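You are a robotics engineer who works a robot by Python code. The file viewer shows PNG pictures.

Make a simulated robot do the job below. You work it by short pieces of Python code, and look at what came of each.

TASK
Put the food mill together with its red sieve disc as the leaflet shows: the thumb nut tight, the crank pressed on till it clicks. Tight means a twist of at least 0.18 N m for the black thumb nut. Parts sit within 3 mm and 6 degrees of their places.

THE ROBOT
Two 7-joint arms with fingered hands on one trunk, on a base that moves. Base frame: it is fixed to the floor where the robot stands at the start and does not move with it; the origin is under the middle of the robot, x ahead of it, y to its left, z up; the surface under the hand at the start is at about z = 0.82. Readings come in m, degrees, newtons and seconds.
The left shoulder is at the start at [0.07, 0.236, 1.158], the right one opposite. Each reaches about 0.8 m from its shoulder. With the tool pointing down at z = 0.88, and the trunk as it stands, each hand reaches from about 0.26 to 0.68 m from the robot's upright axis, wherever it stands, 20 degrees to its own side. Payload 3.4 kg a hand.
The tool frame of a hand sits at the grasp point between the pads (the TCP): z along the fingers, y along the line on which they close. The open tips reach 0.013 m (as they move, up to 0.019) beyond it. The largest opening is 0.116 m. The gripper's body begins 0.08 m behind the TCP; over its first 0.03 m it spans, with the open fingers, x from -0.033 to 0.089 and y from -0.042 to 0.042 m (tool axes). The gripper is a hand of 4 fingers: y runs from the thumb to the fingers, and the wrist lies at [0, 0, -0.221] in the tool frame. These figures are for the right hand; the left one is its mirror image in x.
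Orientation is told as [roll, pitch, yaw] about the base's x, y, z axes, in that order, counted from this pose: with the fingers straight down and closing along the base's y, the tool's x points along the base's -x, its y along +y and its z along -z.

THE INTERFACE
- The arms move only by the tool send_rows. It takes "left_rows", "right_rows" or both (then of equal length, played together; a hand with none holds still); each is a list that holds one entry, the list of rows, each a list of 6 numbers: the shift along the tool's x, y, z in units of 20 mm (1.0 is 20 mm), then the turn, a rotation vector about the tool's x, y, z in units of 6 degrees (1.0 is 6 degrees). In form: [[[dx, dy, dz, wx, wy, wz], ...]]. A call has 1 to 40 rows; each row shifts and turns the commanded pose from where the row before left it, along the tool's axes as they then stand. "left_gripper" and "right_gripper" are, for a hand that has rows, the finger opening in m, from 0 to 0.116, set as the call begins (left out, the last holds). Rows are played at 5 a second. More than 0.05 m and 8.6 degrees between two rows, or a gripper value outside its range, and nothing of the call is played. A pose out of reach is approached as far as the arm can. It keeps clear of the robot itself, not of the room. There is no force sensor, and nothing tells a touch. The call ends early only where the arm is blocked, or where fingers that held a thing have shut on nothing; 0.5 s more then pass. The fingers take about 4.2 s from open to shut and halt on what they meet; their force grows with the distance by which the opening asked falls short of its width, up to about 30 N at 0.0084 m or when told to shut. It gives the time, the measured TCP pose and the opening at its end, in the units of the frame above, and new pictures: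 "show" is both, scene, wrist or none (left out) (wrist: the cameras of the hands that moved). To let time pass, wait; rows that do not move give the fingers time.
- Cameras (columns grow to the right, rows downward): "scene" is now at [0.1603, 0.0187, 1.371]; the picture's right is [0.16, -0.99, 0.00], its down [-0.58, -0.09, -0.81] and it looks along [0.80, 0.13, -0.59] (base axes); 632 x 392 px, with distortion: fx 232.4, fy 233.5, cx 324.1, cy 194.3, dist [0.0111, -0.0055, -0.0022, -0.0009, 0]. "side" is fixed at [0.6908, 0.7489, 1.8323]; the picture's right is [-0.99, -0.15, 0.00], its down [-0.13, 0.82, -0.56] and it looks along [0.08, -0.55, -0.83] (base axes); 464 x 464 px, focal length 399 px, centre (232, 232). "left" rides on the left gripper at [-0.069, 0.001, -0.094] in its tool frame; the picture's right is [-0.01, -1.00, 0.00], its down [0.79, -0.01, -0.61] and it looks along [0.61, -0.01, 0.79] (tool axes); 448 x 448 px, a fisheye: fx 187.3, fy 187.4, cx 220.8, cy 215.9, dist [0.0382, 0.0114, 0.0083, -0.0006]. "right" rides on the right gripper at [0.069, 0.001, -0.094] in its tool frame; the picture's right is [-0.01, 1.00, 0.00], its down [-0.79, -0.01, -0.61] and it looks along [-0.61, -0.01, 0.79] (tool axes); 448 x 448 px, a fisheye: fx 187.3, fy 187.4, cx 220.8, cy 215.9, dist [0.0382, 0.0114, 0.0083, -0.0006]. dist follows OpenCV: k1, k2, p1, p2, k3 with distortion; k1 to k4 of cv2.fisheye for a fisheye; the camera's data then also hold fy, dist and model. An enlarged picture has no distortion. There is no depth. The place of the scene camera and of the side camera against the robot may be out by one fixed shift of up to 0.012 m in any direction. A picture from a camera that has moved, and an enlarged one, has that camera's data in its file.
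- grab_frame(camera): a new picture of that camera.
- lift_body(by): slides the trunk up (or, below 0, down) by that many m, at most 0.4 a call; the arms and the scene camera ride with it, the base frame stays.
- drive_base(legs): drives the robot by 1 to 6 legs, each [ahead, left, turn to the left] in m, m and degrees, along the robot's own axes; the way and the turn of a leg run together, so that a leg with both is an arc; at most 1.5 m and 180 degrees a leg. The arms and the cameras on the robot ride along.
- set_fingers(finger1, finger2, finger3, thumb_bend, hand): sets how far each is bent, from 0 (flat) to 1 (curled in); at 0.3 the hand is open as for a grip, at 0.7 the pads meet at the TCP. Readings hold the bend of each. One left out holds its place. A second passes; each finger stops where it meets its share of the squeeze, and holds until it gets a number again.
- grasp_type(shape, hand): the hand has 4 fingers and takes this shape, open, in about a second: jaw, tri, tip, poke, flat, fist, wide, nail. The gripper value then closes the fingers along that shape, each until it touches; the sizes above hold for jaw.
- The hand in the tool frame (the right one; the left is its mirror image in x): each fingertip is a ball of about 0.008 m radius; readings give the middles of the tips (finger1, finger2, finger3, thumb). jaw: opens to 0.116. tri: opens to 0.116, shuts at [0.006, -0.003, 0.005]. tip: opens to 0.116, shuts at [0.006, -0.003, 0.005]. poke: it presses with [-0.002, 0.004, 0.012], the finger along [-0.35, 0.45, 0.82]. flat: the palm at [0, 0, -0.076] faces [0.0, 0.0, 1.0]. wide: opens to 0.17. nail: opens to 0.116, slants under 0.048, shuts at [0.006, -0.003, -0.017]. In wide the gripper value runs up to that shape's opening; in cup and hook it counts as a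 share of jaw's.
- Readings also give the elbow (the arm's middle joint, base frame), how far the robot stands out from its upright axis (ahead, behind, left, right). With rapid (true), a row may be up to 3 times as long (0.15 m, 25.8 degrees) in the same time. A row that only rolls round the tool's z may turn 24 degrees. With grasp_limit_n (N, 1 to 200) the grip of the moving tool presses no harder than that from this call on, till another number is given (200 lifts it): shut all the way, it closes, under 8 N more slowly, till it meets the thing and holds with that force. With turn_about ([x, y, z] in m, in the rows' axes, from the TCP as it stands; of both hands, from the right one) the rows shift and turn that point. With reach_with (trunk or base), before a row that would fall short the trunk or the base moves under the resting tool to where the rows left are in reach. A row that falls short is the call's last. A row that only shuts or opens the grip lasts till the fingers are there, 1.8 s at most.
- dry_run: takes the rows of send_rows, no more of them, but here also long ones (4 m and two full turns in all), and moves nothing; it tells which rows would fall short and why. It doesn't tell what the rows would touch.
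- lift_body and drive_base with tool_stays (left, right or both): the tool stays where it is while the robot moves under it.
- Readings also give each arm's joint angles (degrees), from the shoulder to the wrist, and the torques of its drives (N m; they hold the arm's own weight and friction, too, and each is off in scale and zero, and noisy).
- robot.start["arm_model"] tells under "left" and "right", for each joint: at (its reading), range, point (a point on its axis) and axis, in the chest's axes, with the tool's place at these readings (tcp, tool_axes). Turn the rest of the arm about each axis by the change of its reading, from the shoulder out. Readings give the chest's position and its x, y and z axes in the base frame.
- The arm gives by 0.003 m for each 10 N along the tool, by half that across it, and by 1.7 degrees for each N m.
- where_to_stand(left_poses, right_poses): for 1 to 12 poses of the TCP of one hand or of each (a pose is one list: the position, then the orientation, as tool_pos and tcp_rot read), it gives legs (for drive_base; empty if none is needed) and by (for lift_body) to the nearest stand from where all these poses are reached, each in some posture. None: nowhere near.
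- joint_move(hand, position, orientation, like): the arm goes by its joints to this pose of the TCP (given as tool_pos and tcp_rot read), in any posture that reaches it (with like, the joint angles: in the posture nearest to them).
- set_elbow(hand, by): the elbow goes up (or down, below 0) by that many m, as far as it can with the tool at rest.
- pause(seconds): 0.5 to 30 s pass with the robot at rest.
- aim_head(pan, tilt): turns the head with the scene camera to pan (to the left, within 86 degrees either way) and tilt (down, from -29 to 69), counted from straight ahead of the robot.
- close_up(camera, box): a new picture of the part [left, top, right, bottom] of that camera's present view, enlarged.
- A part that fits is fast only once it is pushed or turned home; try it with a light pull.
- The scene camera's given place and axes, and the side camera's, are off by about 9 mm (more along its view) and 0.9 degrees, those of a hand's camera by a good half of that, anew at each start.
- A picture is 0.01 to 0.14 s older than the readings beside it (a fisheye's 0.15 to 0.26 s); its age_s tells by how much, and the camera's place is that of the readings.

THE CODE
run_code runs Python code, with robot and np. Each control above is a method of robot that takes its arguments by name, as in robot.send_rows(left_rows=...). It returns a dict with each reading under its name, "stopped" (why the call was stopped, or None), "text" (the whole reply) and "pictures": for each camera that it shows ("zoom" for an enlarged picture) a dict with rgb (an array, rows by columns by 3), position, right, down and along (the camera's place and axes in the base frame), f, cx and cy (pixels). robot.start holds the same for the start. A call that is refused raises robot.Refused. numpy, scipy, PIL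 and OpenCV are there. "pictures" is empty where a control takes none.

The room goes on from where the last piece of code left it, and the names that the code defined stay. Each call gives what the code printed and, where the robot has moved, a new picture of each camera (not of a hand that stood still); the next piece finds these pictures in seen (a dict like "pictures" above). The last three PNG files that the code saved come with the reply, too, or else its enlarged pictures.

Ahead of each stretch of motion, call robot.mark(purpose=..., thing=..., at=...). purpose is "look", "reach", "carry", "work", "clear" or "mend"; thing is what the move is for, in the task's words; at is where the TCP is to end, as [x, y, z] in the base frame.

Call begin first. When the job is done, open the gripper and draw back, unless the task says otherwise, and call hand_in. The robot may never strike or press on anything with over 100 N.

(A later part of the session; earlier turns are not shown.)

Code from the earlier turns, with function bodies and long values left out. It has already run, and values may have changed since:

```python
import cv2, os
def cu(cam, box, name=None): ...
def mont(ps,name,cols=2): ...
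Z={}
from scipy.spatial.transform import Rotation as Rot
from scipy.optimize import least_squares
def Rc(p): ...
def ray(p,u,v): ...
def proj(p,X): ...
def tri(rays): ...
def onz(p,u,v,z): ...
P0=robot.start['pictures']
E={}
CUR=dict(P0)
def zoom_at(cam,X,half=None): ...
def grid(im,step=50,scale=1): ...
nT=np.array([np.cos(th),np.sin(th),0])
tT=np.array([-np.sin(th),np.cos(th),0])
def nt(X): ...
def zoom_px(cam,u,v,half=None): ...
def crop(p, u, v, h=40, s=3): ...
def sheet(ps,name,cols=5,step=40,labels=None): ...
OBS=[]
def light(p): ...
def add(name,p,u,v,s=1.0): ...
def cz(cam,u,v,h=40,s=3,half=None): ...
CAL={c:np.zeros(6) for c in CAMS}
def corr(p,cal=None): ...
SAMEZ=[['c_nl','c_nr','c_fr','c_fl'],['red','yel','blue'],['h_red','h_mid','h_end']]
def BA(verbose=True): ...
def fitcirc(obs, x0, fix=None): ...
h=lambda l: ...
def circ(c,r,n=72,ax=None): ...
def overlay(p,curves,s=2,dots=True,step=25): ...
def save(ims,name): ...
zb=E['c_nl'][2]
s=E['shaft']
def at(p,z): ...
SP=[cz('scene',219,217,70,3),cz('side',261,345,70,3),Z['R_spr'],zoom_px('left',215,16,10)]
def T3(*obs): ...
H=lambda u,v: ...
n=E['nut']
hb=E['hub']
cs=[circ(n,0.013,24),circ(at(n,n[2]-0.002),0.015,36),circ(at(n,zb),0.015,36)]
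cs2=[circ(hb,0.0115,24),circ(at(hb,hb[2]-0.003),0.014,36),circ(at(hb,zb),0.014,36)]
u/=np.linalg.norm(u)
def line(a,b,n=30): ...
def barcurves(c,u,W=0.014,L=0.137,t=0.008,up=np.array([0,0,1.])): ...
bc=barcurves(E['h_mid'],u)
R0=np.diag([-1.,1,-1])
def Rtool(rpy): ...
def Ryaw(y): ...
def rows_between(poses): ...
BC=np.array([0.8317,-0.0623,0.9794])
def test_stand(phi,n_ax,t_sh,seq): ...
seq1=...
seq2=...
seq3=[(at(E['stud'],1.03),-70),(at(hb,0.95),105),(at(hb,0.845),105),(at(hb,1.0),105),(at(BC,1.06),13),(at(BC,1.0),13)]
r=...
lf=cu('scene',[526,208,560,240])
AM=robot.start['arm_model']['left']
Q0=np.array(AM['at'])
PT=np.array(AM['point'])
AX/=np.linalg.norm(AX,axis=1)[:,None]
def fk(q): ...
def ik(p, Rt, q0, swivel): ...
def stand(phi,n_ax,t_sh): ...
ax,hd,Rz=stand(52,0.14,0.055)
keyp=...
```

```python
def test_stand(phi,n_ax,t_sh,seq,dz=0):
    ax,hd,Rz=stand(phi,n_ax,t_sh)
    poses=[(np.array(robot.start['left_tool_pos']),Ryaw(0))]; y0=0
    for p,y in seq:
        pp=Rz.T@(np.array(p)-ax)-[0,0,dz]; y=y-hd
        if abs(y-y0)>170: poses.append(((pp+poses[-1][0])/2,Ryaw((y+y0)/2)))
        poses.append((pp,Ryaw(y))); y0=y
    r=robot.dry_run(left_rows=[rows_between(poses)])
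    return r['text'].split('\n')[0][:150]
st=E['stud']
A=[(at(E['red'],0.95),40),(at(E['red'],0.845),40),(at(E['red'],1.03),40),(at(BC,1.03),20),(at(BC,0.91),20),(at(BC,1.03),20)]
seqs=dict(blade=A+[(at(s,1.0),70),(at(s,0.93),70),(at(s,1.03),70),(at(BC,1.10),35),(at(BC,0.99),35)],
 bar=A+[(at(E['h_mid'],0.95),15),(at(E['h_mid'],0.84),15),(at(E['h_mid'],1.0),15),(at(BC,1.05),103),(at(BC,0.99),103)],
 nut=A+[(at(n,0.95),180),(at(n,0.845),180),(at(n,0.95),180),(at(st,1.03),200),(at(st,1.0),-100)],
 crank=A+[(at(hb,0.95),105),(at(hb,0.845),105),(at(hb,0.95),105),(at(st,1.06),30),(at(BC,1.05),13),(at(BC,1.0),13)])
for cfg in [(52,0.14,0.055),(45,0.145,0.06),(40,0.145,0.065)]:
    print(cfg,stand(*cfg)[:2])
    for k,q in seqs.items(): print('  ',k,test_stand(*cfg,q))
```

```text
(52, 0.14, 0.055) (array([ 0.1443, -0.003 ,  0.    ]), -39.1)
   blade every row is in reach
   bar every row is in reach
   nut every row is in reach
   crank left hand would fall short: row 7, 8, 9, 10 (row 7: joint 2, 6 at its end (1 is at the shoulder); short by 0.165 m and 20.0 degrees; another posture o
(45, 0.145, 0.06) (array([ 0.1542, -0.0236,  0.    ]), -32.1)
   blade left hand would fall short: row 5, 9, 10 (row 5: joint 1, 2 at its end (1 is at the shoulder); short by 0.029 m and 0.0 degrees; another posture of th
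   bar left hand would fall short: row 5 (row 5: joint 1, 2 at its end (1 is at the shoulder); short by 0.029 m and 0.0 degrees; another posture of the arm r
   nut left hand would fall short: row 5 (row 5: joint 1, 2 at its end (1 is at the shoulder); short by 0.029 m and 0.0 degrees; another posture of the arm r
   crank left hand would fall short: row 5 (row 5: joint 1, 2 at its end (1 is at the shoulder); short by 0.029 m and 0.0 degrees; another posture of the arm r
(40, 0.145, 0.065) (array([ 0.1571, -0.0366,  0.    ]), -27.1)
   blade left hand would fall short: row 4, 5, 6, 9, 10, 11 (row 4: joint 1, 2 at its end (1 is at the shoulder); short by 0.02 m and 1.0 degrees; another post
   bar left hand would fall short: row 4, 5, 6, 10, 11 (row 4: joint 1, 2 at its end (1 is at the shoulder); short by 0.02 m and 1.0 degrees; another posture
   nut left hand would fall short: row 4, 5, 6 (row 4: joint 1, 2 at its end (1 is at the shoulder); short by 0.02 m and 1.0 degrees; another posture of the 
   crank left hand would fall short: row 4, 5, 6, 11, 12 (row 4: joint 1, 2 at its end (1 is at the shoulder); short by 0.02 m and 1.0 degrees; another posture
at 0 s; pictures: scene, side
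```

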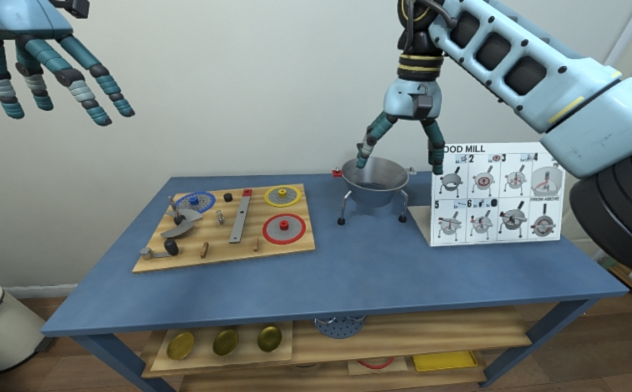

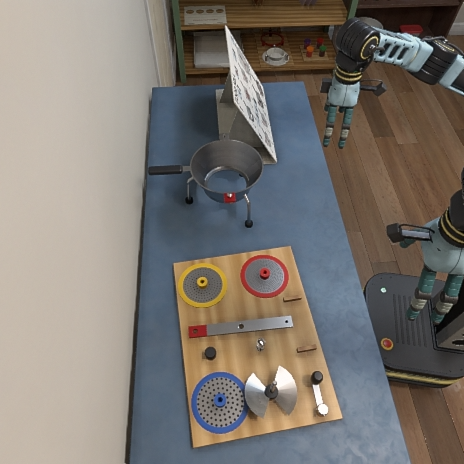

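```python
ax,hd,Rz=stand(50,0.14,0.055); t_=np.radians(hd)
V=np.array([[np.sin(t_)/t_,-(1-np.cos(t_))/t_],[(1-np.cos(t_))/t_,np.sin(t_)/t_]])
al=np.linalg.solve(V,ax[:2]-np.array([0.0003,-0.0017])); print(ax,hd,al)
robot.mark(purpose='reach',thing='red sieve disc',at=[0.725,0.05,1.254])
r=robot.drive_base(legs=[[float(al[0]),float(al[1]),float(hd)]]); print(r['text'])
r=robot.aim_head(pan=52,tilt=38); print(r['text'])
LAST=r
```

```text
[ 0.1461 -0.0107  0.    ] -37.1 [0.1436 0.0385]
t: 2.0
left_tool_pos: [0.7251, 0.0498, 1.2554]
left_tcp_rot: [0.1, 0.2, -37.1]
left_opening: 0.1158
left_shape: jaw
left_bend: [0.3, 0.3, 0.3, 0.3]
left_fingertips: [[-0.0191, 0.0661, 0.0049], [0.0186, 0.066, 0.0049], [0.019, -0.0653, 0.0053], [-0.0192, -0.0663, 0.0049]]
left_joint angles: [-10.7, 140.2, 23.1, 72.0, -43.2, 107.7, -84.7]
left_joint torques: [6.71, 7.64, 3.12, -3.71, -0.02, -0.15, 0.0]
left_elbow: [0.4965, 0.2303, 1.3647]
right_tool_pos: [0.5433, -0.3969, 1.1605]
right_tcp_rot: [-0.1, 0.3, -37.2]
right_opening: 0.1159
right_shape: jaw
right_bend: [0.3, 0.3, 0.3, 0.3]
right_fingertips: [[0.0193, 0.0662, 0.006], [-0.0194, 0.0658, 0.005], [-0.0187, -0.0661, 0.0051], [0.0198, -0.0662, 0.0042]]
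right_joint angles: [108.5, 6.7, -74.3, 47.7, -87.8, 115.3, 134.0]
right_joint torques: [13.32, 0.79, 4.67, 0.36, -0.09, 0.07, -0.06]
right_elbow: [0.2635, -0.4003, 1.2489]
trunk travel left (down, up): [-0.664, 0.276]
robot x, y, heading: [0.146, -0.0094, -37.4]
stands out: [0.602, 0.263, 0.476, 0.314]
chest position: [0.1508, -0.012, 1.158]
chest axes: [[0.7973, -0.6035, -0.005], [0.6035, 0.7973, -0.0006], [0.0043, -0.0025, 1.0]]
head pan, tilt: [9.2, 35.7]
t: 3.5
left_tool_pos: [0.724, 0.0523, 1.2547]
left_tcp_rot: [0.0, 0.1, -37.1]
left_opening: 0.1158
left_shape: jaw
left_bend: [0.3, 0.3, 0.3, 0.3]
left_fingertips: [[-0.0191, 0.0661, 0.0049], [0.0186, 0.066, 0.0049], [0.019, -0.0653, 0.0053], [-0.0192, -0.0663, 0.0049]]
left_joint angles: [-11.0, 140.3, 23.1, 71.7, -43.1, 107.6, -84.8]
left_joint torques: [5.71, 8.35, 3.25, -3.77, 0.04, -0.17, 0.01]
left_elbow: [0.4994, 0.2282, 1.3664]
right_tool_pos: [0.5423, -0.3965, 1.1598]
right_tcp_rot: [-0.1, 0.2, -37.2]
right_opening: 0.1159
right_shape: jaw
right_bend: [0.3, 0.3, 0.3, 0.3]
right_fingertips: [[0.0193, 0.0662, 0.006], [-0.0194, 0.0658, 0.005], [-0.0187, -0.0661, 0.0051], [0.0198, -0.0662, 0.0042]]
right_joint angles: [108.5, 6.5, -74.4, 47.1, -88.0, 115.3, 133.6]
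right_joint torques: [13.12, 1.69, 4.22, 0.07, -0.2, 0.07, -0.11]
right_elbow: [0.2665, -0.3975, 1.2494]
trunk travel left (down, up): [-0.664, 0.276]
robot x, y, heading: [0.146, -0.0094, -37.4]
stands out: [0.6, 0.263, 0.476, 0.312]
chest position: [0.1505, -0.0094, 1.1574]
chest axes: [[0.7973, -0.6035, -0.0027], [0.6035, 0.7974, -0.0012], [0.0029, -0.0007, 1.0]]
head pan, tilt: [52.1, 38.0]
at 4 s; pictures: scene, right, left, side
```

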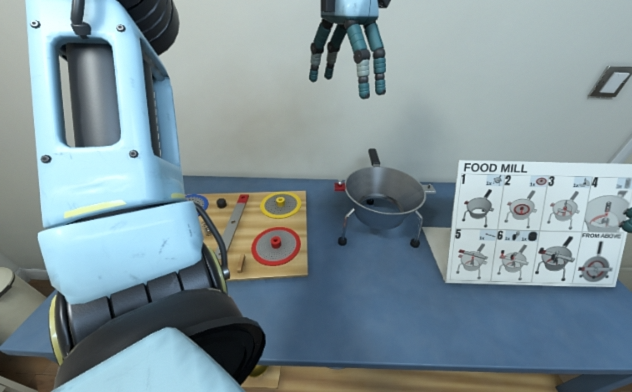

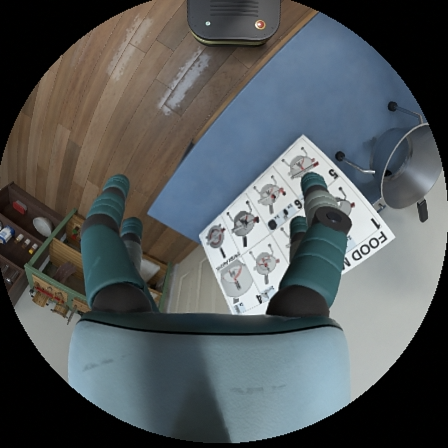

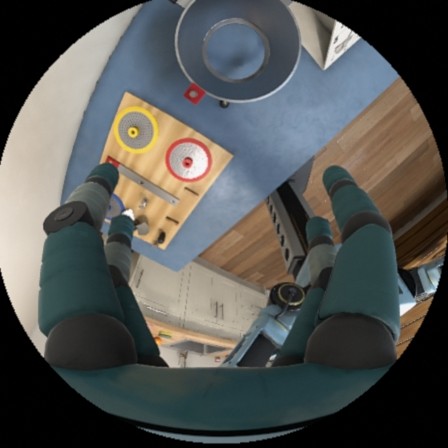

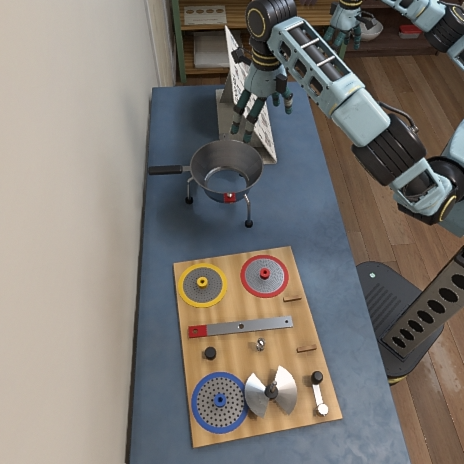

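```python
from scipy import ndimage as ndi
POSE=[1]
def refresh(cams=('scene','side','left','right')):
    POSE[0]+=1
    for c in cams:
        p=robot.grab_frame(camera=c)['pictures'][c]; p['cam']=KEY[c]; p['pid']=POSE[0]; CUR[c]=p
KEY={'scene':'scene2','side':'side','left':'left','right':'right2'}
CAL['scene2']=CAL['scene'].copy(); CAL['right2']=CAL['right'].copy()
PC={}   # per-pose corrections
def corr(p,cal=None,pc=None):
    c=(CAL if cal is None else cal)[p['cam']]+(PC if pc is None else pc).get((p['cam'],p.get('pid',0)),0)
    R=Rc(p); U,_,Vt=np.linalg.svd(R); R=U@Vt
    q=dict(p); q['position']=np.array(p['position'])+R.T@c[:3]
    q['right'],q['down'],q['along']=Rot.from_rotvec(c[3:]).as_matrix().T@R
    return q
def zoom_at(cam,X,size=0.03):
    p=corr(CUR[cam]); X=np.array(X,float); u,v=proj(p,X); H_,W=p['rgb'].shape[:2]
    d=X-p['position']; uv=proj(p,circ(X,size*1.3,12,d)); hw=np.abs(uv[:,0]-u).max(); hh=np.abs(uv[:,1]-v).max()
    hw=max(hw,8); hh=max(hh,8)
    z=cu(cam,[float(max(u-hw,0)),float(max(v-hh,0)),float(min(u+hw,W)),float(min(v+hh,H_))]); z['cam']=KEY[cam]; z['pid']=CUR[cam]['pid']
    return z
def sample(z,P):
    uv=proj(corr(z),P.reshape(-1,3)).reshape(P.shape[0],P.shape[1],2).astype(np.float32)
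    return cv2.remap(z['rgb'],uv[...,0],uv[...,1],cv2.INTER_CUBIC)
def rect(z,X,size,N=300):
    # top view: picture right = -y, picture up = +x
    g=(np.arange(N)-(N-1)/2)*2*size/N
    P=np.zeros((N,N,3))+np.array(X); P[...,1]-=g[None,:]; P[...,0]-=g[:,None]
    return sample(z,P),2*size/N
def findcirc(z,X,R,rng=0.005,N=240,dR=0.0004,ang=None):
    size=R+rng+0.002
    im,s=rect(z,X,size,N); f=ndi.gaussian_filter(np.sqrt(im.astype(float)),(1.3,1.3,0))
    gy,gx=np.gradient(f,axis=(0,1)); a=np.radians(np.arange(0,360,5)) if ang is None else np.radians(ang)
    ca,sa=-np.sin(a),-np.cos(a)
    def score(cx,cy,r):
        xs=cx[:,None]+r*ca; ys=cy[:,None]+r*sa; tot=0
        for k in range(3):
            tot=tot+(ndi.map_coordinates(gx[...,k],[ys,xs],order=1)*ca+ndi.map_coordinates(gy[...,k],[ys,xs],order=1)*sa)**2
        return (tot**0.25).mean(1)
    c0=(N-1)/2; g=np.arange(-rng/s,rng/s+.1,1.5); CX,CY=[v.ravel()+c0 for v in np.meshgrid(g,g)]
    sc=score(CX,CY,R/s); i=sc.argmax(); cx,cy=CX[i],CY[i]; best=(0,)
    g=np.arange(-3,3.1,0.33); DX,DY=[v.ravel() for v in np.meshgrid(g,g)]
    for r in np.linspace(R-dR,R+dR,9):
        sc=score(cx+DX,cy+DY,r/s); i=sc.argmax()
        if sc[i]>best[0]: best=(sc[i],cx+DX[i],cy+DY[i],r)
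    _,cx,cy,r=best
    Y=np.array(X,float)+[-(cy-c0)*s,-(cx-c0)*s,0]
    for aa in np.radians(np.arange(0,360,15)): cv2.circle(im,(int(round((cx+r/s*np.cos(aa))*16)),int(round((cy+r/s*np.sin(aa))*16))),16,(0,255,0),-1,cv2.LINE_AA,4)
    return Y,r,im
RAD=dict(red=0.014,yel=0.014,blue=0.014,h_red=0.007,h_mid=0.007,h_end=0.0043,nut=0.013,hub=0.0115,stud=0.005,shaft=0.0035)
PEND=[]
def measure(lst,name='a.png',rng=0.005,cols=5):
    PEND.clear(); ims=[]
    for cam,n in lst:
        z=zoom_at(cam,E[n],RAD[n]+rng+0.003); Y,r,im=findcirc(z,E[n],RAD[n],rng)
        PEND.append((n,z,*proj(corr(z),Y))); cv2.putText(im,f'{len(ims)} {cam} {n}',(4,14),0,0.45,(255,0,255),1); ims.append({'rgb':im})
        print(len(ims)-1,cam,n,np.round((Y-E[n])[:2]*1000,1),round(r*1000,1),round(z['f']))
    mont(ims,name,cols)
def accept(skip=()):
    for i,p in enumerate(PEND):
        if i not in skip: add(*p)
    PEND.clear()
refresh()
measure([('left',k) for k in ['red','yel','h_mid','h_end','hub','stud']]+[('scene',k) for k in ['red','yel','h_red','h_mid','nut','stud']]+[('right','stud')],rng=0.012)
```

```text
0 left red [-3.1  0.3] 14.1 1671
1 left yel [-2.3  0.2] 14.2 1671
2 left h_mid [-2.6  0.8] 6.9 1671
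3 left h_end [-3.1  1.1] 4.2 1671
4 left hub [-3.4  3.4] 11.2 1671
5 left stud [-3.4 -1.1] 5.4 1671
6 scene red [-0.2  0.6] 14.1 3307
7 scene yel [-0.2  0.6] 14.1 3567
8 scene h_red [-0.6  0.1] 6.6 3567
9 scene h_mid [-0.5  0.1] 6.9 3567
10 scene nut [0.3 1.8] 12.8 3567
11 scene stud [-5.9 -7.7] 5.0 3567
Traceback (most recent call last):
  File "code22", line 65, in <module>
    measure([('left',k) for k in ['red','yel','h_mid','h_end','hub','stud']]+[('scene',k) for k in ['red','yel','h_red','h_mid','nut','stud']]+[('right','stud')],rng=0.012)
    ~~~~~~~^^^^^^^^^^^^^^^^^^^^^^^^^^^^^^^^^^^^^^^^^^^^^^^^^^^^^^^^^^^^^^^^^^^^^^^^^^^^^^^^^^^^^^^^^^^^^^^^^^^^^^^^^^^^^^^^^^^^^^^^^^^^^^^^^^^^^^^^^^^^^^^^^^^^^^^^^^^^^^^^^
  File "code22", line 56, in measure
    z=zoom_at(cam,E[n],RAD[n]+rng+0.003); Y,r,im=findcirc(z,E[n],RAD[n],rng)
  File "code22", line 21, in zoom_at
    z=cu(cam,[float(max(u-hw,0)),float(max(v-hh,0)),float(min(u+hw,W)),float(min(v+hh,H_))]); z['cam']=KEY[cam]; z['pid']=CUR[cam]['pid']
  File "code1", line 8, in cu
    r = robot.close_up(camera=cam, box=box)
Refused: the op, or a key or number that it needs
at 4 s; pictures: 120_zoom.png, 121_zoom.png, 122_zoom.png
```

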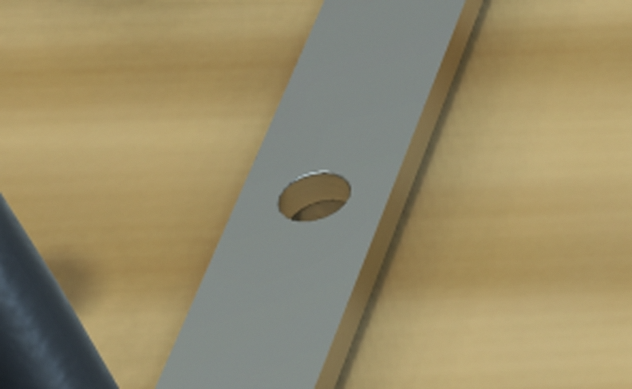

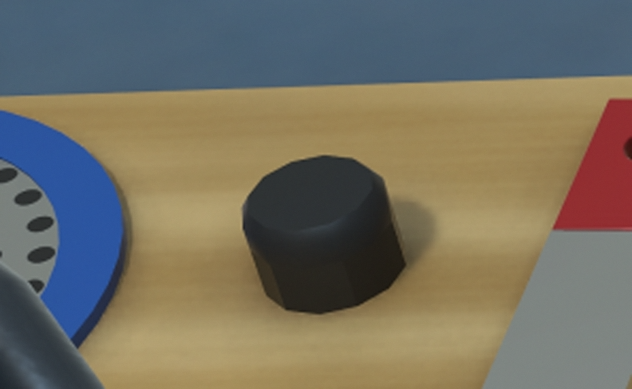

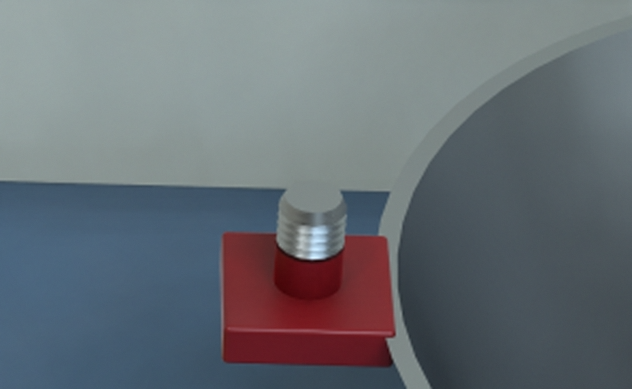

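```python
zs=PEND[11][1]; accept(skip=(10,11)); add('stud',zs,314,195)
def BA(verbose=True):
    nm=sorted({o[0] for o in OBS}); cams=sorted({o[1]['cam'] for o in OBS}); nc=6*len(cams)
    ps=sorted({(o[1]['cam'],o[1].get('pid',0)) for o in OBS if o[1]['cam']=='left'}); np_=6*len(ps)
    x0=np.concatenate([CAL[c] for c in cams]+[PC.get(k,np.zeros(6)) for k in ps]+[E[n] for n in nm])
    RR=[];OO=[];DD=[]
    for n,p,u,v,s in OBS:
        R=Rc(p); U,_,Vt=np.linalg.svd(R); R=U@Vt; RR.append(R); OO.append(p['position']); d=np.array([(u-p['cx'])/p['f'],(v-p['cy'])/p['f'],1]); DD.append(d/np.linalg.norm(d))
    RR=np.array(RR);OO=np.array(OO);DD=np.array(DD); SS=np.array([o[4] for o in OBS])
    ic=np.array([cams.index(o[1]['cam']) for o in OBS]); ip=np.array([ps.index((o[1]['cam'],o[1].get('pid',0))) if o[1]['cam']=='left' else len(ps) for o in OBS]); ix=np.array([nm.index(o[0]) for o in OBS])
    def res(x):
        C=x[:nc].reshape(-1,6); Pp=np.vstack([x[nc:nc+np_].reshape(-1,6),np.zeros(6)]); X=x[nc+np_:].reshape(-1,3)
        c=C[ic]+Pp[ip]
        o=OO+np.einsum('nji,nj->ni',RR,c[:,:3]); d=np.einsum('nji,nj->ni',RR,Rot.from_rotvec(c[:,3:]).apply(DD))
        r=list((np.cross(X[ix]-o,d)/(0.0003*SS[:,None])).ravel())
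        for i,cn in enumerate(cams):
            if cn[-1]=='2':
                dd=C[i]-C[cams.index(cn[:-1])]; r+=list(dd[:3]/0.002)+list(np.degrees(dd[3:])/0.15)
            else:
                sp,sr=(0.008,0.55) if cn in('scene','side') else (0.0035,0.3)
                r+=list(C[i,:3]/sp)+list(np.degrees(C[i,3:])/sr)
        r+=list((Pp[:-1,:3]/0.0006).ravel())+list(np.degrees(Pp[:-1,3:]).ravel()/0.1)
        for g in SAMEZ:
            for n in g[1:]: r.append((X[nm.index(n),2]-X[nm.index(g[0]),2])/0.0002)
        return np.array(r)
    S=least_squares(res,x0,x_scale=0.01); x=S.x
    sd=np.sqrt(np.diag(np.linalg.inv(S.jac.T@S.jac)))
    for i,c in enumerate(cams):
        CAL[c]=x[6*i:6*i+6]
        if verbose: print(c,np.round(CAL[c][:3]*1000,1),np.round(np.degrees(CAL[c][3:]),2),np.round(sd[6*i:6*i+3]*1000,1))
    for i,k in enumerate(ps):
        PC[k]=x[nc+6*i:nc+6*i+6]
        if verbose: print(k,np.round(PC[k][:3]*1000,1),np.round(np.degrees(PC[k][3:]),2))
    for i,n in enumerate(nm):
        j=nc+np_+3*i; E[n]=x[j:j+3]
        if verbose: print(n,E[n],np.round(sd[j:j+3]*1000,1))
    e=np.linalg.norm(S.fun[:3*len(OBS)].reshape(-1,3),axis=1)
    print([(i,o[0],o[1]['cam'],round(float(ee*0.3*o[4]),2)) for i,(o,ee) in enumerate(zip(OBS,e)) if ee>1.3])
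BA()
tp=np.array(LAST['left_tool_pos']); Rt=Rtool(LAST['left_tcp_rot']); tips=tp+np.array(LAST['left_fingertips'])@Rt.T
ims=[]
for cam in ('scene','side'):
    z=zoom_at(cam,tp+[0,0,0.04],0.075); o=corr(z)['position']
    ims.append(overlay(z,[circ(t,0.008,20,t-o) for t in tips],2))
save(ims[0],'a.png'); save(ims[1],'b.png')
ims=[]
for t in tips:
    z=zoom_at('left',t,0.016); o=corr(z)['position']; ims.append({'rgb':overlay(z,[circ(t,0.008,40,t-o)],1)})
mont(ims,'c.png')
```

```text
left [-1.3 -0.5  8. ] [-0.2  -0.16  0.08] [2.4 2.3 2.3]
right [ 3.2  4.8 -5.8] [-0.32  0.2   0.23] [1.8 2.1 2.3]
scene [ 8.9 13.9  5.8] [ 0.09  1.25 -0.33] [2.  2.4 1.9]
scene2 [ 9.2 14.1  6.1] [ 0.11  1.26 -0.32] [2.1 2.4 2.1]
side [-3.2 -6.  -8.4] [ 0.22  0.28 -0.1 ] [3.9 3.3 4.1]
('left', 0) [0.2 0.1 0.2] [-0.06 -0.05  0.06]
('left', 2) [-0.2 -0.1  0.1] [ 0.04  0.03 -0.05]
blue [0.7465 0.5563 0.8523] [3.  3.3 3.1]
c_fl [0.7904 0.6615 0.8294] [3.4 3.7 3.2]
c_fr [0.9444 0.2043 0.8294] [3.4 2.7 3.2]
c_nl [0.4583 0.5485 0.8294] [2.4 3.1 3.2]
c_nr [0.6117 0.0923 0.8294] [2.2 2.  3.2]
h_end [0.6062 0.3355 0.8381] [2.4 2.5 3.1]
h_mid [0.7228 0.3669 0.8381] [2.7 2.7 3.2]
h_red [0.8391 0.3982 0.8381] [3.1 2.9 3.2]
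hub [0.5086 0.5412 0.8561] [2.5 3.1 3.1]
nut [0.7894 0.4492 0.8515] [3.  3.  3.1]
pin [ 0.8558 -0.1797  0.9934] [2.9 2.2 2.8]
red [0.678  0.2054 0.8523] [2.4 2.2 3.1]
shaft [0.6304 0.5225 0.949 ] [2.7 3.1 2.9]
stud [0.8016 0.0556 0.9992] [2.7 2.1 2.7]
yel [0.8462 0.2611 0.8523] [3.  2.6 3.1]
[]
at 4 s; pictures: a.png, b.png, c.png
```

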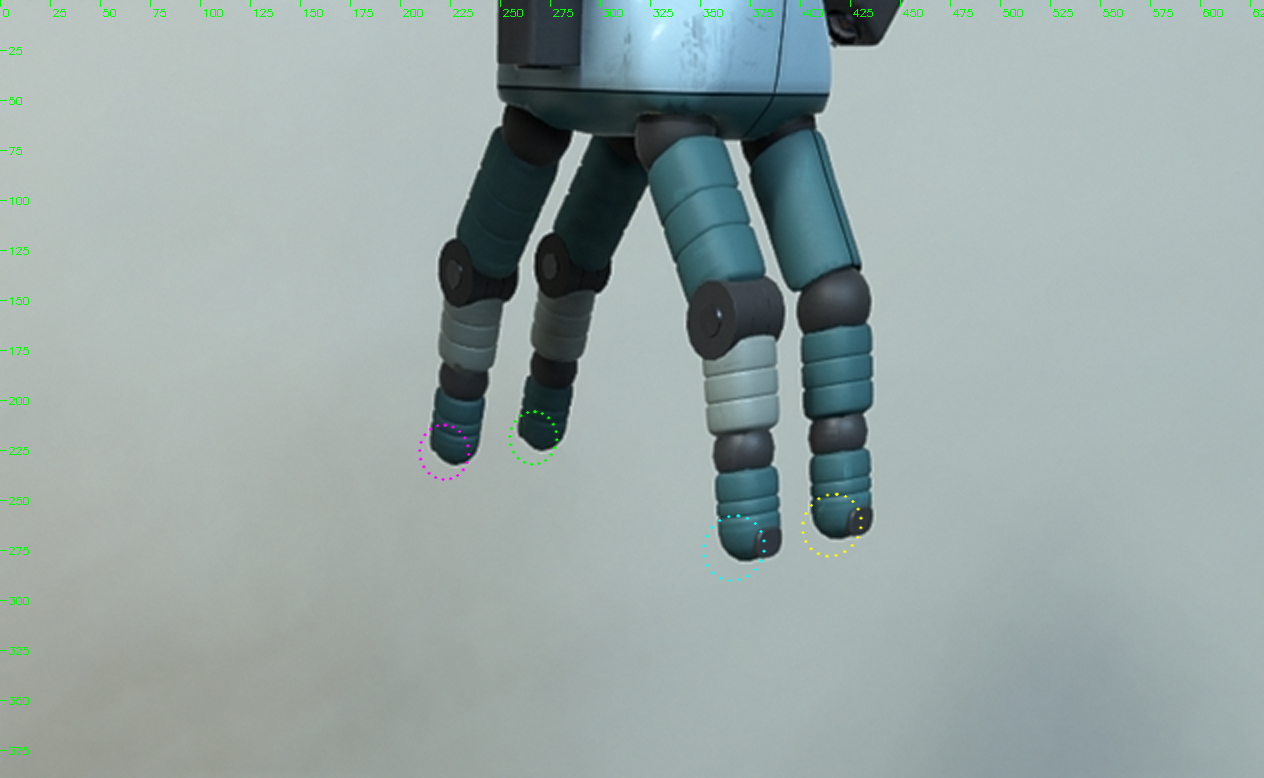

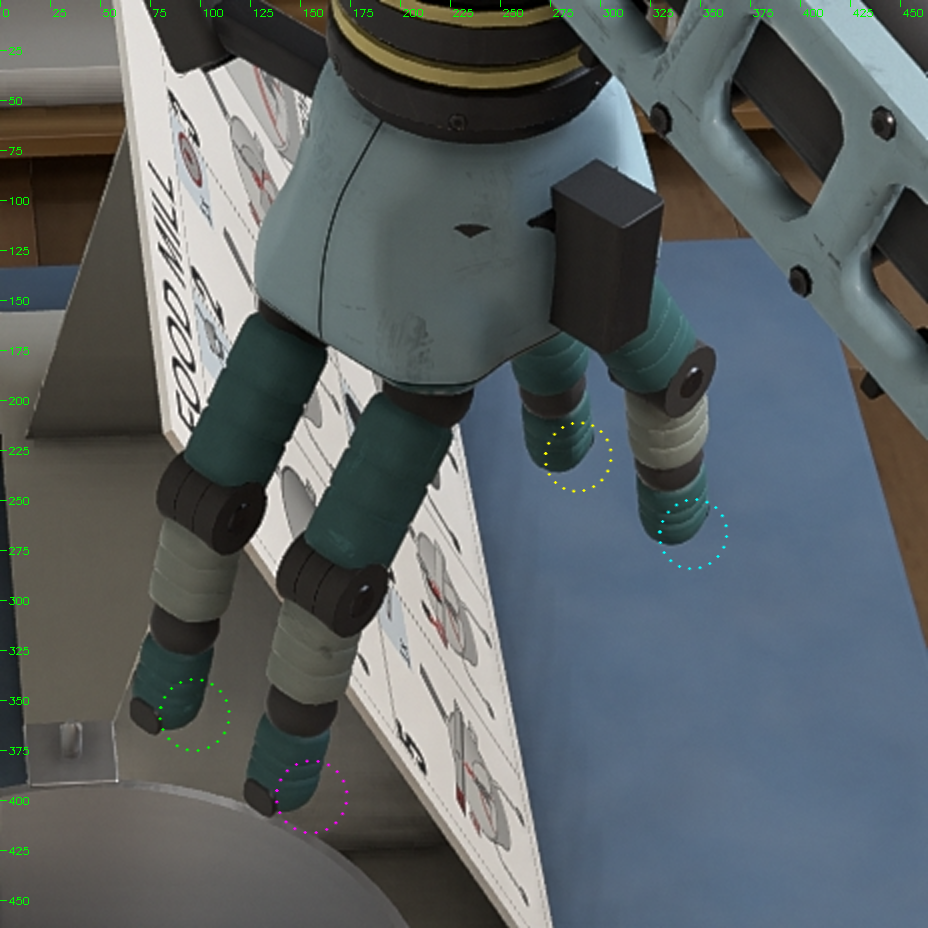

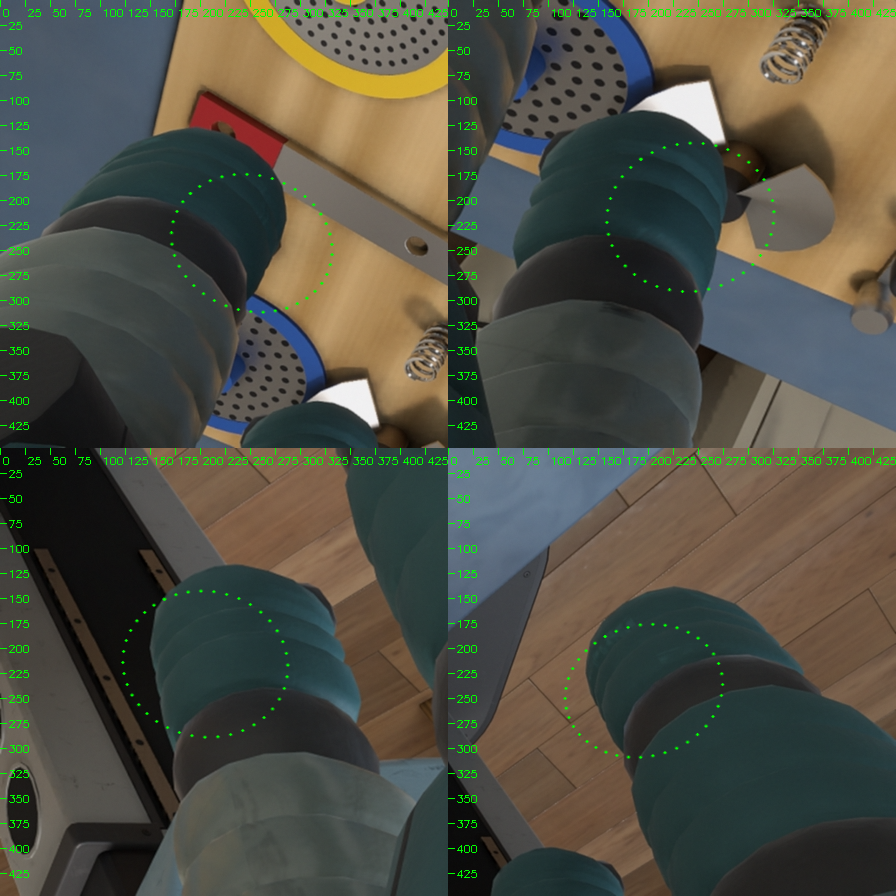

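```python
KNOWN={}
zsc=zoom_at('scene',tp+[0,0,0.04],0.075); zsd=zoom_at('side',tp+[0,0,0.04],0.075); zl=[zoom_at('left',t,0.016) for t in tips]
for i in range(4):
    k=f'tip{i}'; E[k]=tips[i].copy(); KNOWN[k]=tips[i].copy()
    add(k,zl[i],*[(202,200),(193,188),(237,193),(220,209)][i],1.5)
    add(k,zsc,*H(*[(542,424),(455.5,438),(748,527),(841,507)][i]),2)
    add(k,zsd,*H(*[(170,694),(285,775),(672,510),(557,437)][i]),2)
def BA(verbose=True):
    nm=sorted({o[0] for o in OBS}); cams=sorted({o[1]['cam'] for o in OBS}); nc=6*len(cams)
    ps=sorted({(o[1]['cam'],o[1].get('pid',0)) for o in OBS if o[1]['cam']=='left'}); np_=6*len(ps)
    x0=np.concatenate([CAL[c] for c in cams]+[PC.get(k,np.zeros(6)) for k in ps]+[E[n] for n in nm])
    RR=[];OO=[];DD=[]
    for n,p,u,v,s in OBS:
        R=Rc(p); U,_,Vt=np.linalg.svd(R); R=U@Vt; RR.append(R); OO.append(p['position']); d=np.array([(u-p['cx'])/p['f'],(v-p['cy'])/p['f'],1]); DD.append(d/np.linalg.norm(d))
    RR=np.array(RR);OO=np.array(OO);DD=np.array(DD); SS=np.array([o[4] for o in OBS])
    ic=np.array([cams.index(o[1]['cam']) for o in OBS]); ip=np.array([ps.index((o[1]['cam'],o[1].get('pid',0))) if o[1]['cam']=='left' and o[0] not in KNOWN else len(ps) for o in OBS]); ix=np.array([nm.index(o[0]) for o in OBS])
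    def res(x):
        C=x[:nc].reshape(-1,6); Pp=np.vstack([x[nc:nc+np_].reshape(-1,6),np.zeros(6)]); X=x[nc+np_:].reshape(-1,3)
        c=C[ic]+Pp[ip]
        o=OO+np.einsum('nji,nj->ni',RR,c[:,:3]); d=np.einsum('nji,nj->ni',RR,Rot.from_rotvec(c[:,3:]).apply(DD))
        r=list((np.cross(X[ix]-o,d)/(0.0003*SS[:,None])).ravel())
        for i,cn in enumerate(cams):
            if cn[-1]=='2':
                dd=C[i]-C[cams.index(cn[:-1])]; r+=list(dd[:3]/0.002)+list(np.degrees(dd[3:])/0.15)
            else:
                sp,sr=(np.array([.009,.009,.012]),0.6) if cn in('scene','side') else (np.array([.003,.003,.007]),0.35)
                r+=list(C[i,:3]/sp)+list(np.degrees(C[i,3:])/sr)
        r+=list((Pp[:-1,:3]/0.0006).ravel())+list(np.degrees(Pp[:-1,3:]).ravel()/0.1)
        for g in SAMEZ:
            for n in g[1:]: r.append((X[nm.index(n),2]-X[nm.index(g[0]),2])/0.0002)
        for n,v in KNOWN.items(): r+=list((X[nm.index(n)]-v)/0.0006)
        return np.array(r)
    S=least_squares(res,x0,x_scale=0.01); x=S.x
    sd=np.sqrt(np.diag(np.linalg.inv(S.jac.T@S.jac)))
    for i,c in enumerate(cams):
        CAL[c]=x[6*i:6*i+6]
        if verbose: print(c,np.round(CAL[c][:3]*1000,1),np.round(np.degrees(CAL[c][3:]),2),np.round(sd[6*i:6*i+3]*1000,1))
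    for i,k in enumerate(ps):
        PC[k]=x[nc+6*i:nc+6*i+6]
        if verbose: print(k,np.round(PC[k][:3]*1000,1),np.round(np.degrees(PC[k][3:]),2))
    for i,n in enumerate(nm):
        j=nc+np_+3*i; E[n]=x[j:j+3]
        if verbose and n not in KNOWN: print(n,E[n],np.round(sd[j:j+3]*1000,1))
    e=np.linalg.norm(S.fun[:3*len(OBS)].reshape(-1,3),axis=1)
    print([(i,o[0],o[1]['cam'],round(float(ee*0.3*o[4]),2)) for i,(o,ee) in enumerate(zip(OBS,e)) if ee>1.3])
BA()
```

```text
left [-0.4  2.5 15.4] [-0.17 -0.08 -0.09] [0.5 0.4 0.5]
right [ 5.  -0.4 -5.8] [-0.27  0.32  0.08] [1.  1.4 1. ]
scene [ 7.6 18.9  5.8] [ 0.1   1.11 -0.44] [1.5 1.3 1.3]
scene2 [ 7.5 19.2  6. ] [ 0.11  1.09 -0.42] [1.3 1.2 1.3]
side [ 4.6 -2.1 -3.2] [ 0.24  0.19 -0.25] [2.2 1.9 2.2]
('left', 0) [-0.  0. -0.] [-0.02 -0.07  0.03]
('left', 2) [ 0.2 -0.2 -0.2] [ 0.02  0.08 -0.02]
blue [0.7388 0.5563 0.8507] [1.4 1.4 1.3]
c_fl [0.7823 0.6611 0.8279] [1.7 1.7 1.4]
c_fr [0.937  0.2066 0.8279] [1.5 1.  1.4]
c_nl [0.4521 0.5475 0.8279] [1.4 1.5 1.4]
c_nr [0.6062 0.094  0.8279] [0.9 0.8 1.4]
h_end [0.6    0.336  0.8366] [1.  0.9 1.3]
h_mid [0.7159 0.3676 0.8366] [1.1 1.  1.3]
h_red [0.8316 0.3992 0.8366] [1.3 1.1 1.3]
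hub [0.5022 0.5405 0.8543] [1.3 1.4 1.4]
nut [0.7819 0.4498 0.8499] [1.3 1.2 1.4]
pin [ 0.85   -0.176   0.9912] [1.1 1.1 1. ]
red [0.6719 0.2068 0.8507] [0.9 0.7 1.3]
shaft [0.6235 0.5223 0.9469] [1.2 1.2 1.1]
stud [0.7954 0.0581 0.997 ] [0.7 0.6 0.9]
yel [0.839  0.2628 0.8507] [1.1 0.9 1.3]
[]
at 4 s; pictures: 132_zoom.png, 133_zoom.png, 134_zoom.png
```

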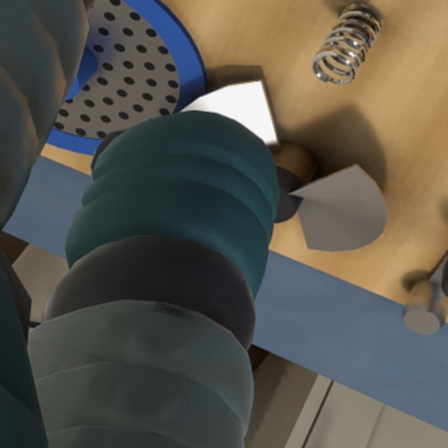

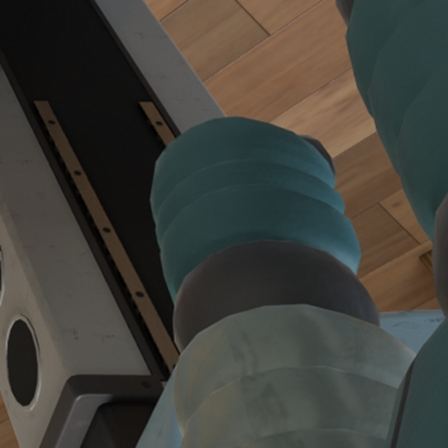

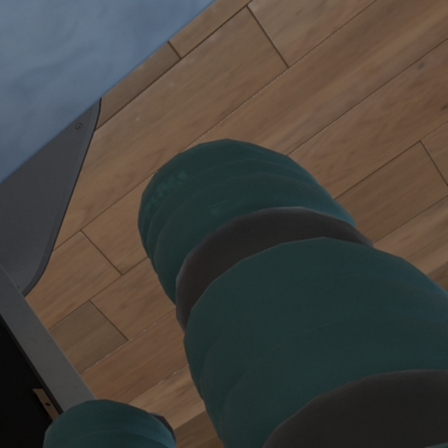

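```python
def chest(r): return np.array(r['chest position']),np.array(r['chest axes']).T
def fkw(q,r=None):
    c,A=chest(r or LAST); p,R,pts,_=fk(q); return c+A@p,A@R,c+pts@A.T
def ikw(p,yaw,q0,sw):
    c,A=chest(LAST); return ik(A.T@(np.array(p)-c),A.T@Ryaw(yaw),np.array(q0,float),sw)
tgt=at(E['red'],0.97)
q1,c_=ikw(tgt,25,[90,115,-85,116,-88,95,-7],0); print(q1,c_)
q0=np.array(LAST['left_joint angles'])
for a in np.linspace(0,1,6):
    p,R,pts_=fkw(q0+(q1-q0)*a); print(p,R[:,2],pts_[3])
def show(r):
    print('t',r['t'],'stopped',r['stopped'],'\n pos',r['left_tool_pos'],'rot',r['left_tcp_rot'],'open',r['left_opening'],'\n tips',np.array(r['left_fingertips']).tolist(),'\n q',r['left_joint angles'],'\n tau',r['left_joint torques'])
robot.mark(purpose='reach',thing='red sieve disc',at=[float(v) for v in tgt])
LAST=robot.joint_move(hand='left',position=[float(v) for v in tgt],orientation=[0,0,25],like=[float(v) for v in q1]); show(LAST)
CMD=[np.array(tgt),25.0]
```

```text
[ 84. 114. -79. 121. -85.  93. -21.] 0.0
[0.7219 0.0531 1.2569] [ 0.0007 -0.002  -1.    ] [0.4994 0.2293 1.3661]
[0.7289 0.1667 1.2356] [ 0.0657  0.0668 -0.9956] [0.4626 0.2902 1.3541]
[0.7173 0.2492 1.1797] [ 0.0497  0.0878 -0.9949] [0.4342 0.3411 1.3199]
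[0.7005 0.2815 1.1024] [ 0.0083  0.0687 -0.9976] [0.4195 0.3768 1.2713]
[0.686  0.2617 1.0265] [-0.0152  0.0327 -0.9994] [0.4205 0.395  1.2185]
[0.6727 0.2036 0.9713] [ 0.005  -0.0066 -1.    ] [0.4358 0.397  1.1719]
t 7.1 stopped None 
 pos [0.6727, 0.208, 0.9698] rot [0.2, 0.1, 24.7] open 0.1158 
 tips [[-0.0191, 0.0661, 0.0049], [0.0186, 0.066, 0.0049], [0.019, -0.0653, 0.0053], [-0.0192, -0.0663, 0.0049]] 
 q [77.8, 115.2, -74.2, 121.1, -83.1, 91.5, -21.2] 
 tau [1.28, 1.62, 4.99, -0.8, 0.03, -0.19, 0.02]
at 7 s; pictures: scene, left, side
```

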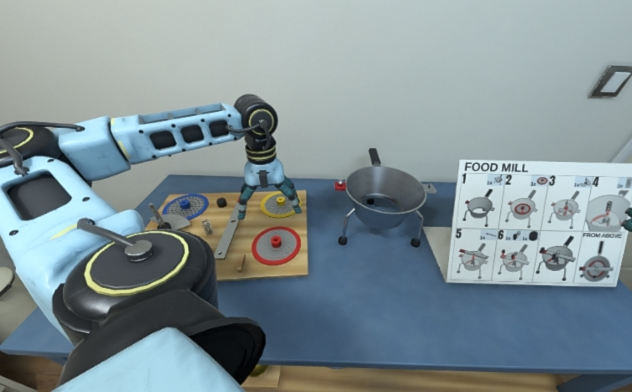

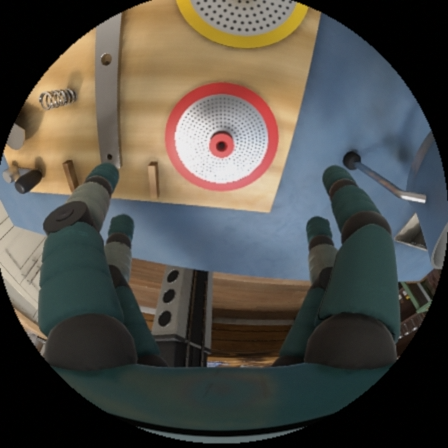

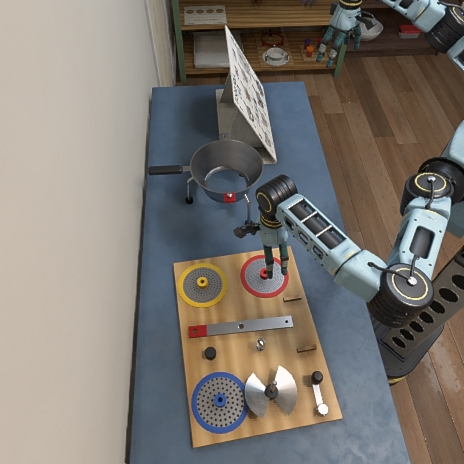

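```python
refresh()
measure([('left',k) for k in ['red','h_mid','h_end']]+[('scene',k) for k in ['red','blue','h_end','h_mid']],rng=0.005)
print(CUR['left']['position'],CUR['scene']['position'],CUR['scene']['along'])
```

```text
0 left red [-2.1 -1.2] 14.0 1390
1 left h_mid [-2.  -1.7] 6.9 811
2 left h_end [-1.5 -1.5] 4.3 1671
3 scene red [0.2 0.3] 14.0 3567
4 scene blue [0.5 0.3] 14.0 3567
5 scene h_end [0.2 0.2] 4.3 3567
6 scene h_mid [0.1 0. ] 6.9 3567
[0.734  0.236  1.0625] [ 0.2921 -0.0115  1.3648] [ 0.7601  0.2035 -0.6171]
at 7 s; pictures: a.png
```

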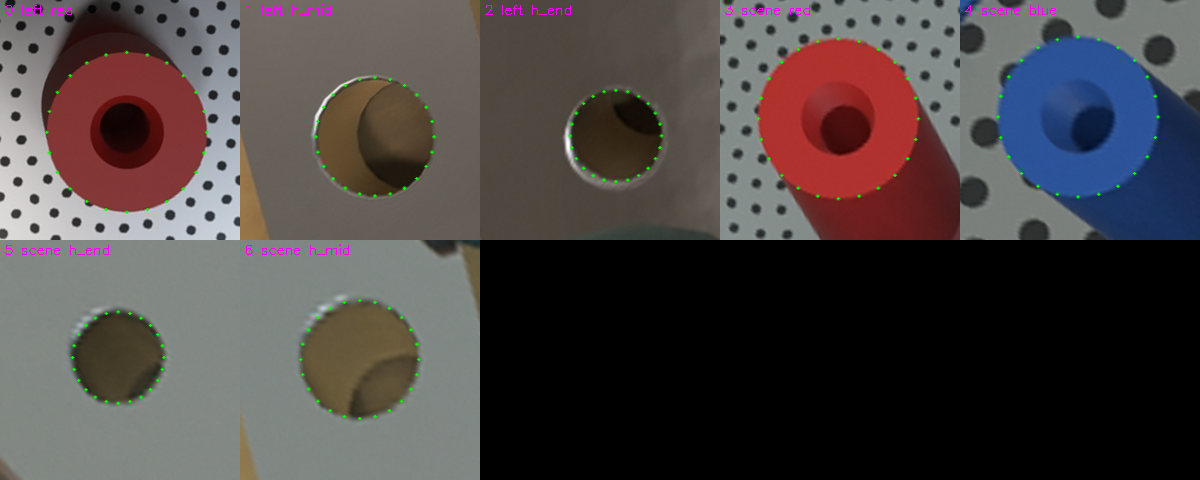

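```python
accept(); BA()
g=robot.grab_frame(camera='left'); print(g.keys(), g['text'])
p=P0['left']; Rt=Rtool(robot.start['left_tcp_rot']); U,_,Vt=np.linalg.svd(Rc(p))
M_R=(U@Vt)@Rt; M_t=Rt.T@(p['position']-np.array(robot.start['left_tool_pos'])); print(M_R,M_t)
def tool_from(p):
    U,_,Vt=np.linalg.svd(Rc(p)); Rt=(U@Vt).T@M_R
    return p['position']-Rt@M_t,Rt
def rpy(Rt): return Rot.from_matrix(Rt@R0).as_euler('xyz',degrees=True)
tp,Rt=tool_from(g['pictures']['left']); print(tp,rpy(Rt))
```

```text
left [-0.2  2.3 15.1] [-0.19 -0.05 -0.07] [0.5 0.4 0.5]
right [ 4.5 -0.7 -6.1] [-0.25  0.32  0.06] [1.  1.3 1. ]
scene [ 8.  19.2  5.4] [ 0.09  1.11 -0.46] [1.4 1.2 1.1]
scene2 [ 7.7 19.7  5.2] [ 0.12  1.1  -0.48] [1.2 1.1 1.1]
side [ 3.6 -1.6 -2.3] [ 0.28  0.29 -0.31] [2.2 1.8 1.6]
('left', 0) [0.1 0.2 0.2] [-0.08 -0.07  0.06]
('left', 2) [ 0.3 -0.1  0.1] [ 0.01  0.11 -0.01]
('left', 3) [-0.1 -0.5 -0.7] [ 0.08 -0.03 -0.04]
blue [0.738  0.5554 0.8508] [1.1 1.  0.9]
c_fl [0.7814 0.6601 0.8281] [1.4 1.3 1. ]
c_fr [0.936  0.206  0.8281] [1.1 0.9 1. ]
c_nl [0.4514 0.5466 0.8281] [1.2 1.1 1. ]
c_nr [0.6055 0.0933 0.8281] [0.7 0.7 1. ]
h_end [0.5993 0.3353 0.8367] [0.8 0.7 0.9]
h_mid [0.7151 0.3669 0.8366] [0.8 0.7 0.9]
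h_red [0.8307 0.3984 0.8366] [0.9 0.9 0.9]
hub [0.5015 0.5396 0.8545] [1.1 1.  1. ]
nut [0.7811 0.449  0.8499] [1.  0.9 1. ]
pin [ 0.8494 -0.1765  0.9913] [0.9 0.9 0.9]
red [0.6711 0.2062 0.8508] [0.6 0.5 0.9]
shaft [0.6229 0.5215 0.9468] [1.  0.9 0.9]
stud [0.7948 0.0576 0.9969] [0.6 0.5 0.7]
yel [0.8382 0.2621 0.8508] [0.8 0.7 0.9]
[]
dict_keys(['stopped', 'text', 'taken', 'pictures']) taken
[[-0.0114 -0.9999 -0.0001]
 [ 0.795  -0.009  -0.6065]
 [ 0.6065 -0.007   0.7951]] [-0.0692 -0.0005 -0.0941]
[0.6706 0.2075 0.9686] [ 0.0882  0.2044 24.7088]
at 7 s; pictures: none, as the robot has not moved
```

```python
def plan(wps,start=None,v=0.035,w=7.5,acc=0.012,blend=0.03,nmin=2,vend=None):
    # wps: list of [x,y,z,yaw]; returns list of [x,y,z,yaw] per row, corners rounded
    P=np.array([np.r_[CMD[0],CMD[1]] if start is None else start]+[np.array(x,float) for x in wps])
    dense=[P[0]]
    for i in range(1,len(P)):
        if i<len(P)-1:
            la=np.linalg.norm((P[i]-P[i-1])[:3]); lb=np.linalg.norm((P[i+1]-P[i])[:3])
            b=blend[i-1] if isinstance(blend,(list,tuple)) else blend
            fa=min(b/max(la,1e-6),0.5 if i>1 else 0.8); fb=min(b/max(lb,1e-6),0.5 if i<len(P)-2 else 0.8)
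            A=P[i]+(P[i-1]-P[i])*fa; B=P[i]+(P[i+1]-P[i])*fb
            dense+=list(np.linspace(dense[-1],A,60)[1:])
            dense+=[(1-t)**2*A+2*t*(1-t)*P[i]+t*t*B for t in np.linspace(0,1,40)[1:]]
        else: dense+=list(np.linspace(dense[-1],P[i],60)[1:])
    D=np.array(dense); d=np.diff(D,axis=0)
    ds=np.maximum(np.linalg.norm(d[:,:3],axis=1),np.abs(d[:,3])*v/w)+1e-9; S=np.r_[0,np.cumsum(ds)]; L=S[-1]
    sm=np.linspace(0,L,600); mid=(sm[1:]+sm[:-1])/2
    vel=np.minimum(v,np.minimum(np.sqrt(2*acc*mid),np.sqrt(2*(vend or acc)*(L-mid)))); T=np.r_[0,np.cumsum(np.diff(sm)/vel)]
    n=max(int(np.ceil(T[-1])),nmin); ss=np.interp(np.linspace(0,T[-1],n+1),T,sm)
    return np.stack([np.interp(ss,S,D[:,k]) for k in range(4)],1)
def torows(path): return rows_between([(x[:3],Ryaw(x[3])) for x in path])
def now():
    p=robot.grab_frame(camera='left')['pictures']['left']; return tool_from(p)
def go(wps,purpose=None,thing=None,grip=None,limit=None,check=True,quiet=False,**kw):
    global LAST
    path=plan(wps,**kw); rows=torows(path); assert len(rows)<=40,len(rows)
    if check:
        t=robot.dry_run(left_rows=[rows])['text']
        if not t.startswith('every row'): raise RuntimeError(t)
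    if purpose: robot.mark(purpose=purpose,thing=thing,at=[float(x) for x in path[-1][:3]])
    a={}
    if grip is not None: a['left_gripper']=float(grip)
    if limit is not None: a['grasp_limit_n']=limit
    LAST=robot.send_rows(left_rows=[rows],**a)
    CMD[0]=path[-1][:3].copy(); CMD[1]=path[-1][3]
    if not quiet: print('rows',len(rows)); show(LAST); print(' cmd',CMD[0],CMD[1])
    return LAST
def grip(o,limit=None,n=1):
    global LAST
    a={} if limit is None else {'grasp_limit_n':limit}
    LAST=robot.send_rows(left_rows=[[[0.]*6]*n],left_gripper=float(o),**a); show(LAST); return LAST
def state():
    refresh(); tp,Rt=tool_from(CUR['left']); print('tool',tp,np.round(rpy(Rt),2),'cmd',CMD[0],round(CMD[1],2),'diff mm',np.round((tp-CMD[0])*1000,1)); return tp,Rt
r_=E['red']
go([[r_[0]+0.0007,r_[1]-0.0003,0.875,25]],'reach','red sieve disc',grip=0.022,nmin=15)
```

```text
rows 15
t 10.5 stopped None 
 pos [0.6711, 0.2063, 0.875] rot [0.2, 0.1, 24.7] open 0.0217 
 tips [[-0.0188, 0.0188, 0.0057], [0.0183, 0.0196, 0.0053], [0.0194, -0.0187, 0.0047], [-0.0187, -0.0189, 0.0049]] 
 q [72.9, 112.6, -88.6, 120.5, -91.6, 74.5, -19.8] 
 tau [1.17, 4.01, 4.54, -0.23, -0.07, -0.2, 0.03]
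 cmd [0.6718 0.2059 0.875 ] 25.0
at 11 s; pictures: scene, left, side
```

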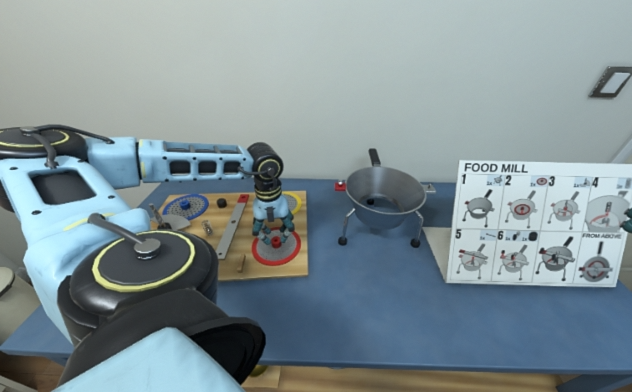

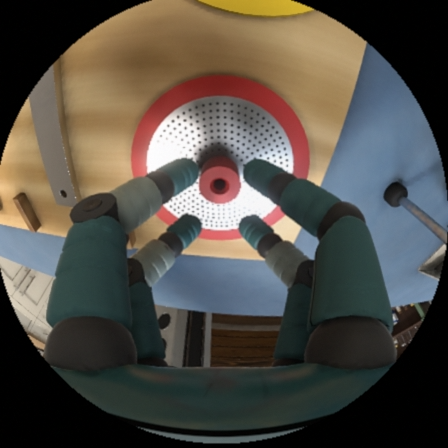

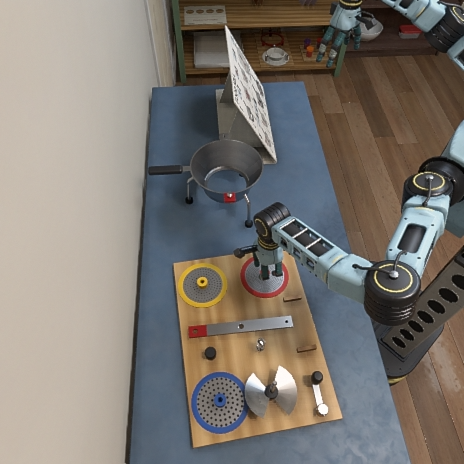

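```python
tp,Rt=state()
measure([('left','red'),('left','h_end'),('scene','red')],name='c.png')
def tipsw(): 
    tp,Rt=tool_from(CUR['left']); return tp+np.array(LAST['left_fingertips'])@Rt.T
def view(cam,X,size,curves=(),s=1,tips=True):
    z=zoom_at(cam,X,size); o=corr(z)['position']
    cs=list(curves)+([np.vstack([circ(t,0.008,24,t-o) for t in tipsw()])] if tips else [])
    Z['v_'+cam]=z
    return overlay(z,cs,s,step=50)
cs=[circ(E['red'],0.014,36)]
save(view('scene',tp+[0,0,0.01],0.045,cs,2),'a.png'); save([view('side',tp,0.04,cs),view('left',tp,0.03,cs)],'b.png')
```

```text
tool [0.6703 0.2066 0.8735] [ 0.15  0.28 24.72] cmd [0.6718 0.2059 0.875 ] 25.0 diff mm [-1.5  0.8 -1.5]
0 left red [-0.3  0.5] 13.8 904
1 left h_end [ 0.8 -1.5] 4.2 1225
2 scene red [0.1 0.1] 13.9 3567
at 11 s; pictures: c.png, a.png, b.png
```

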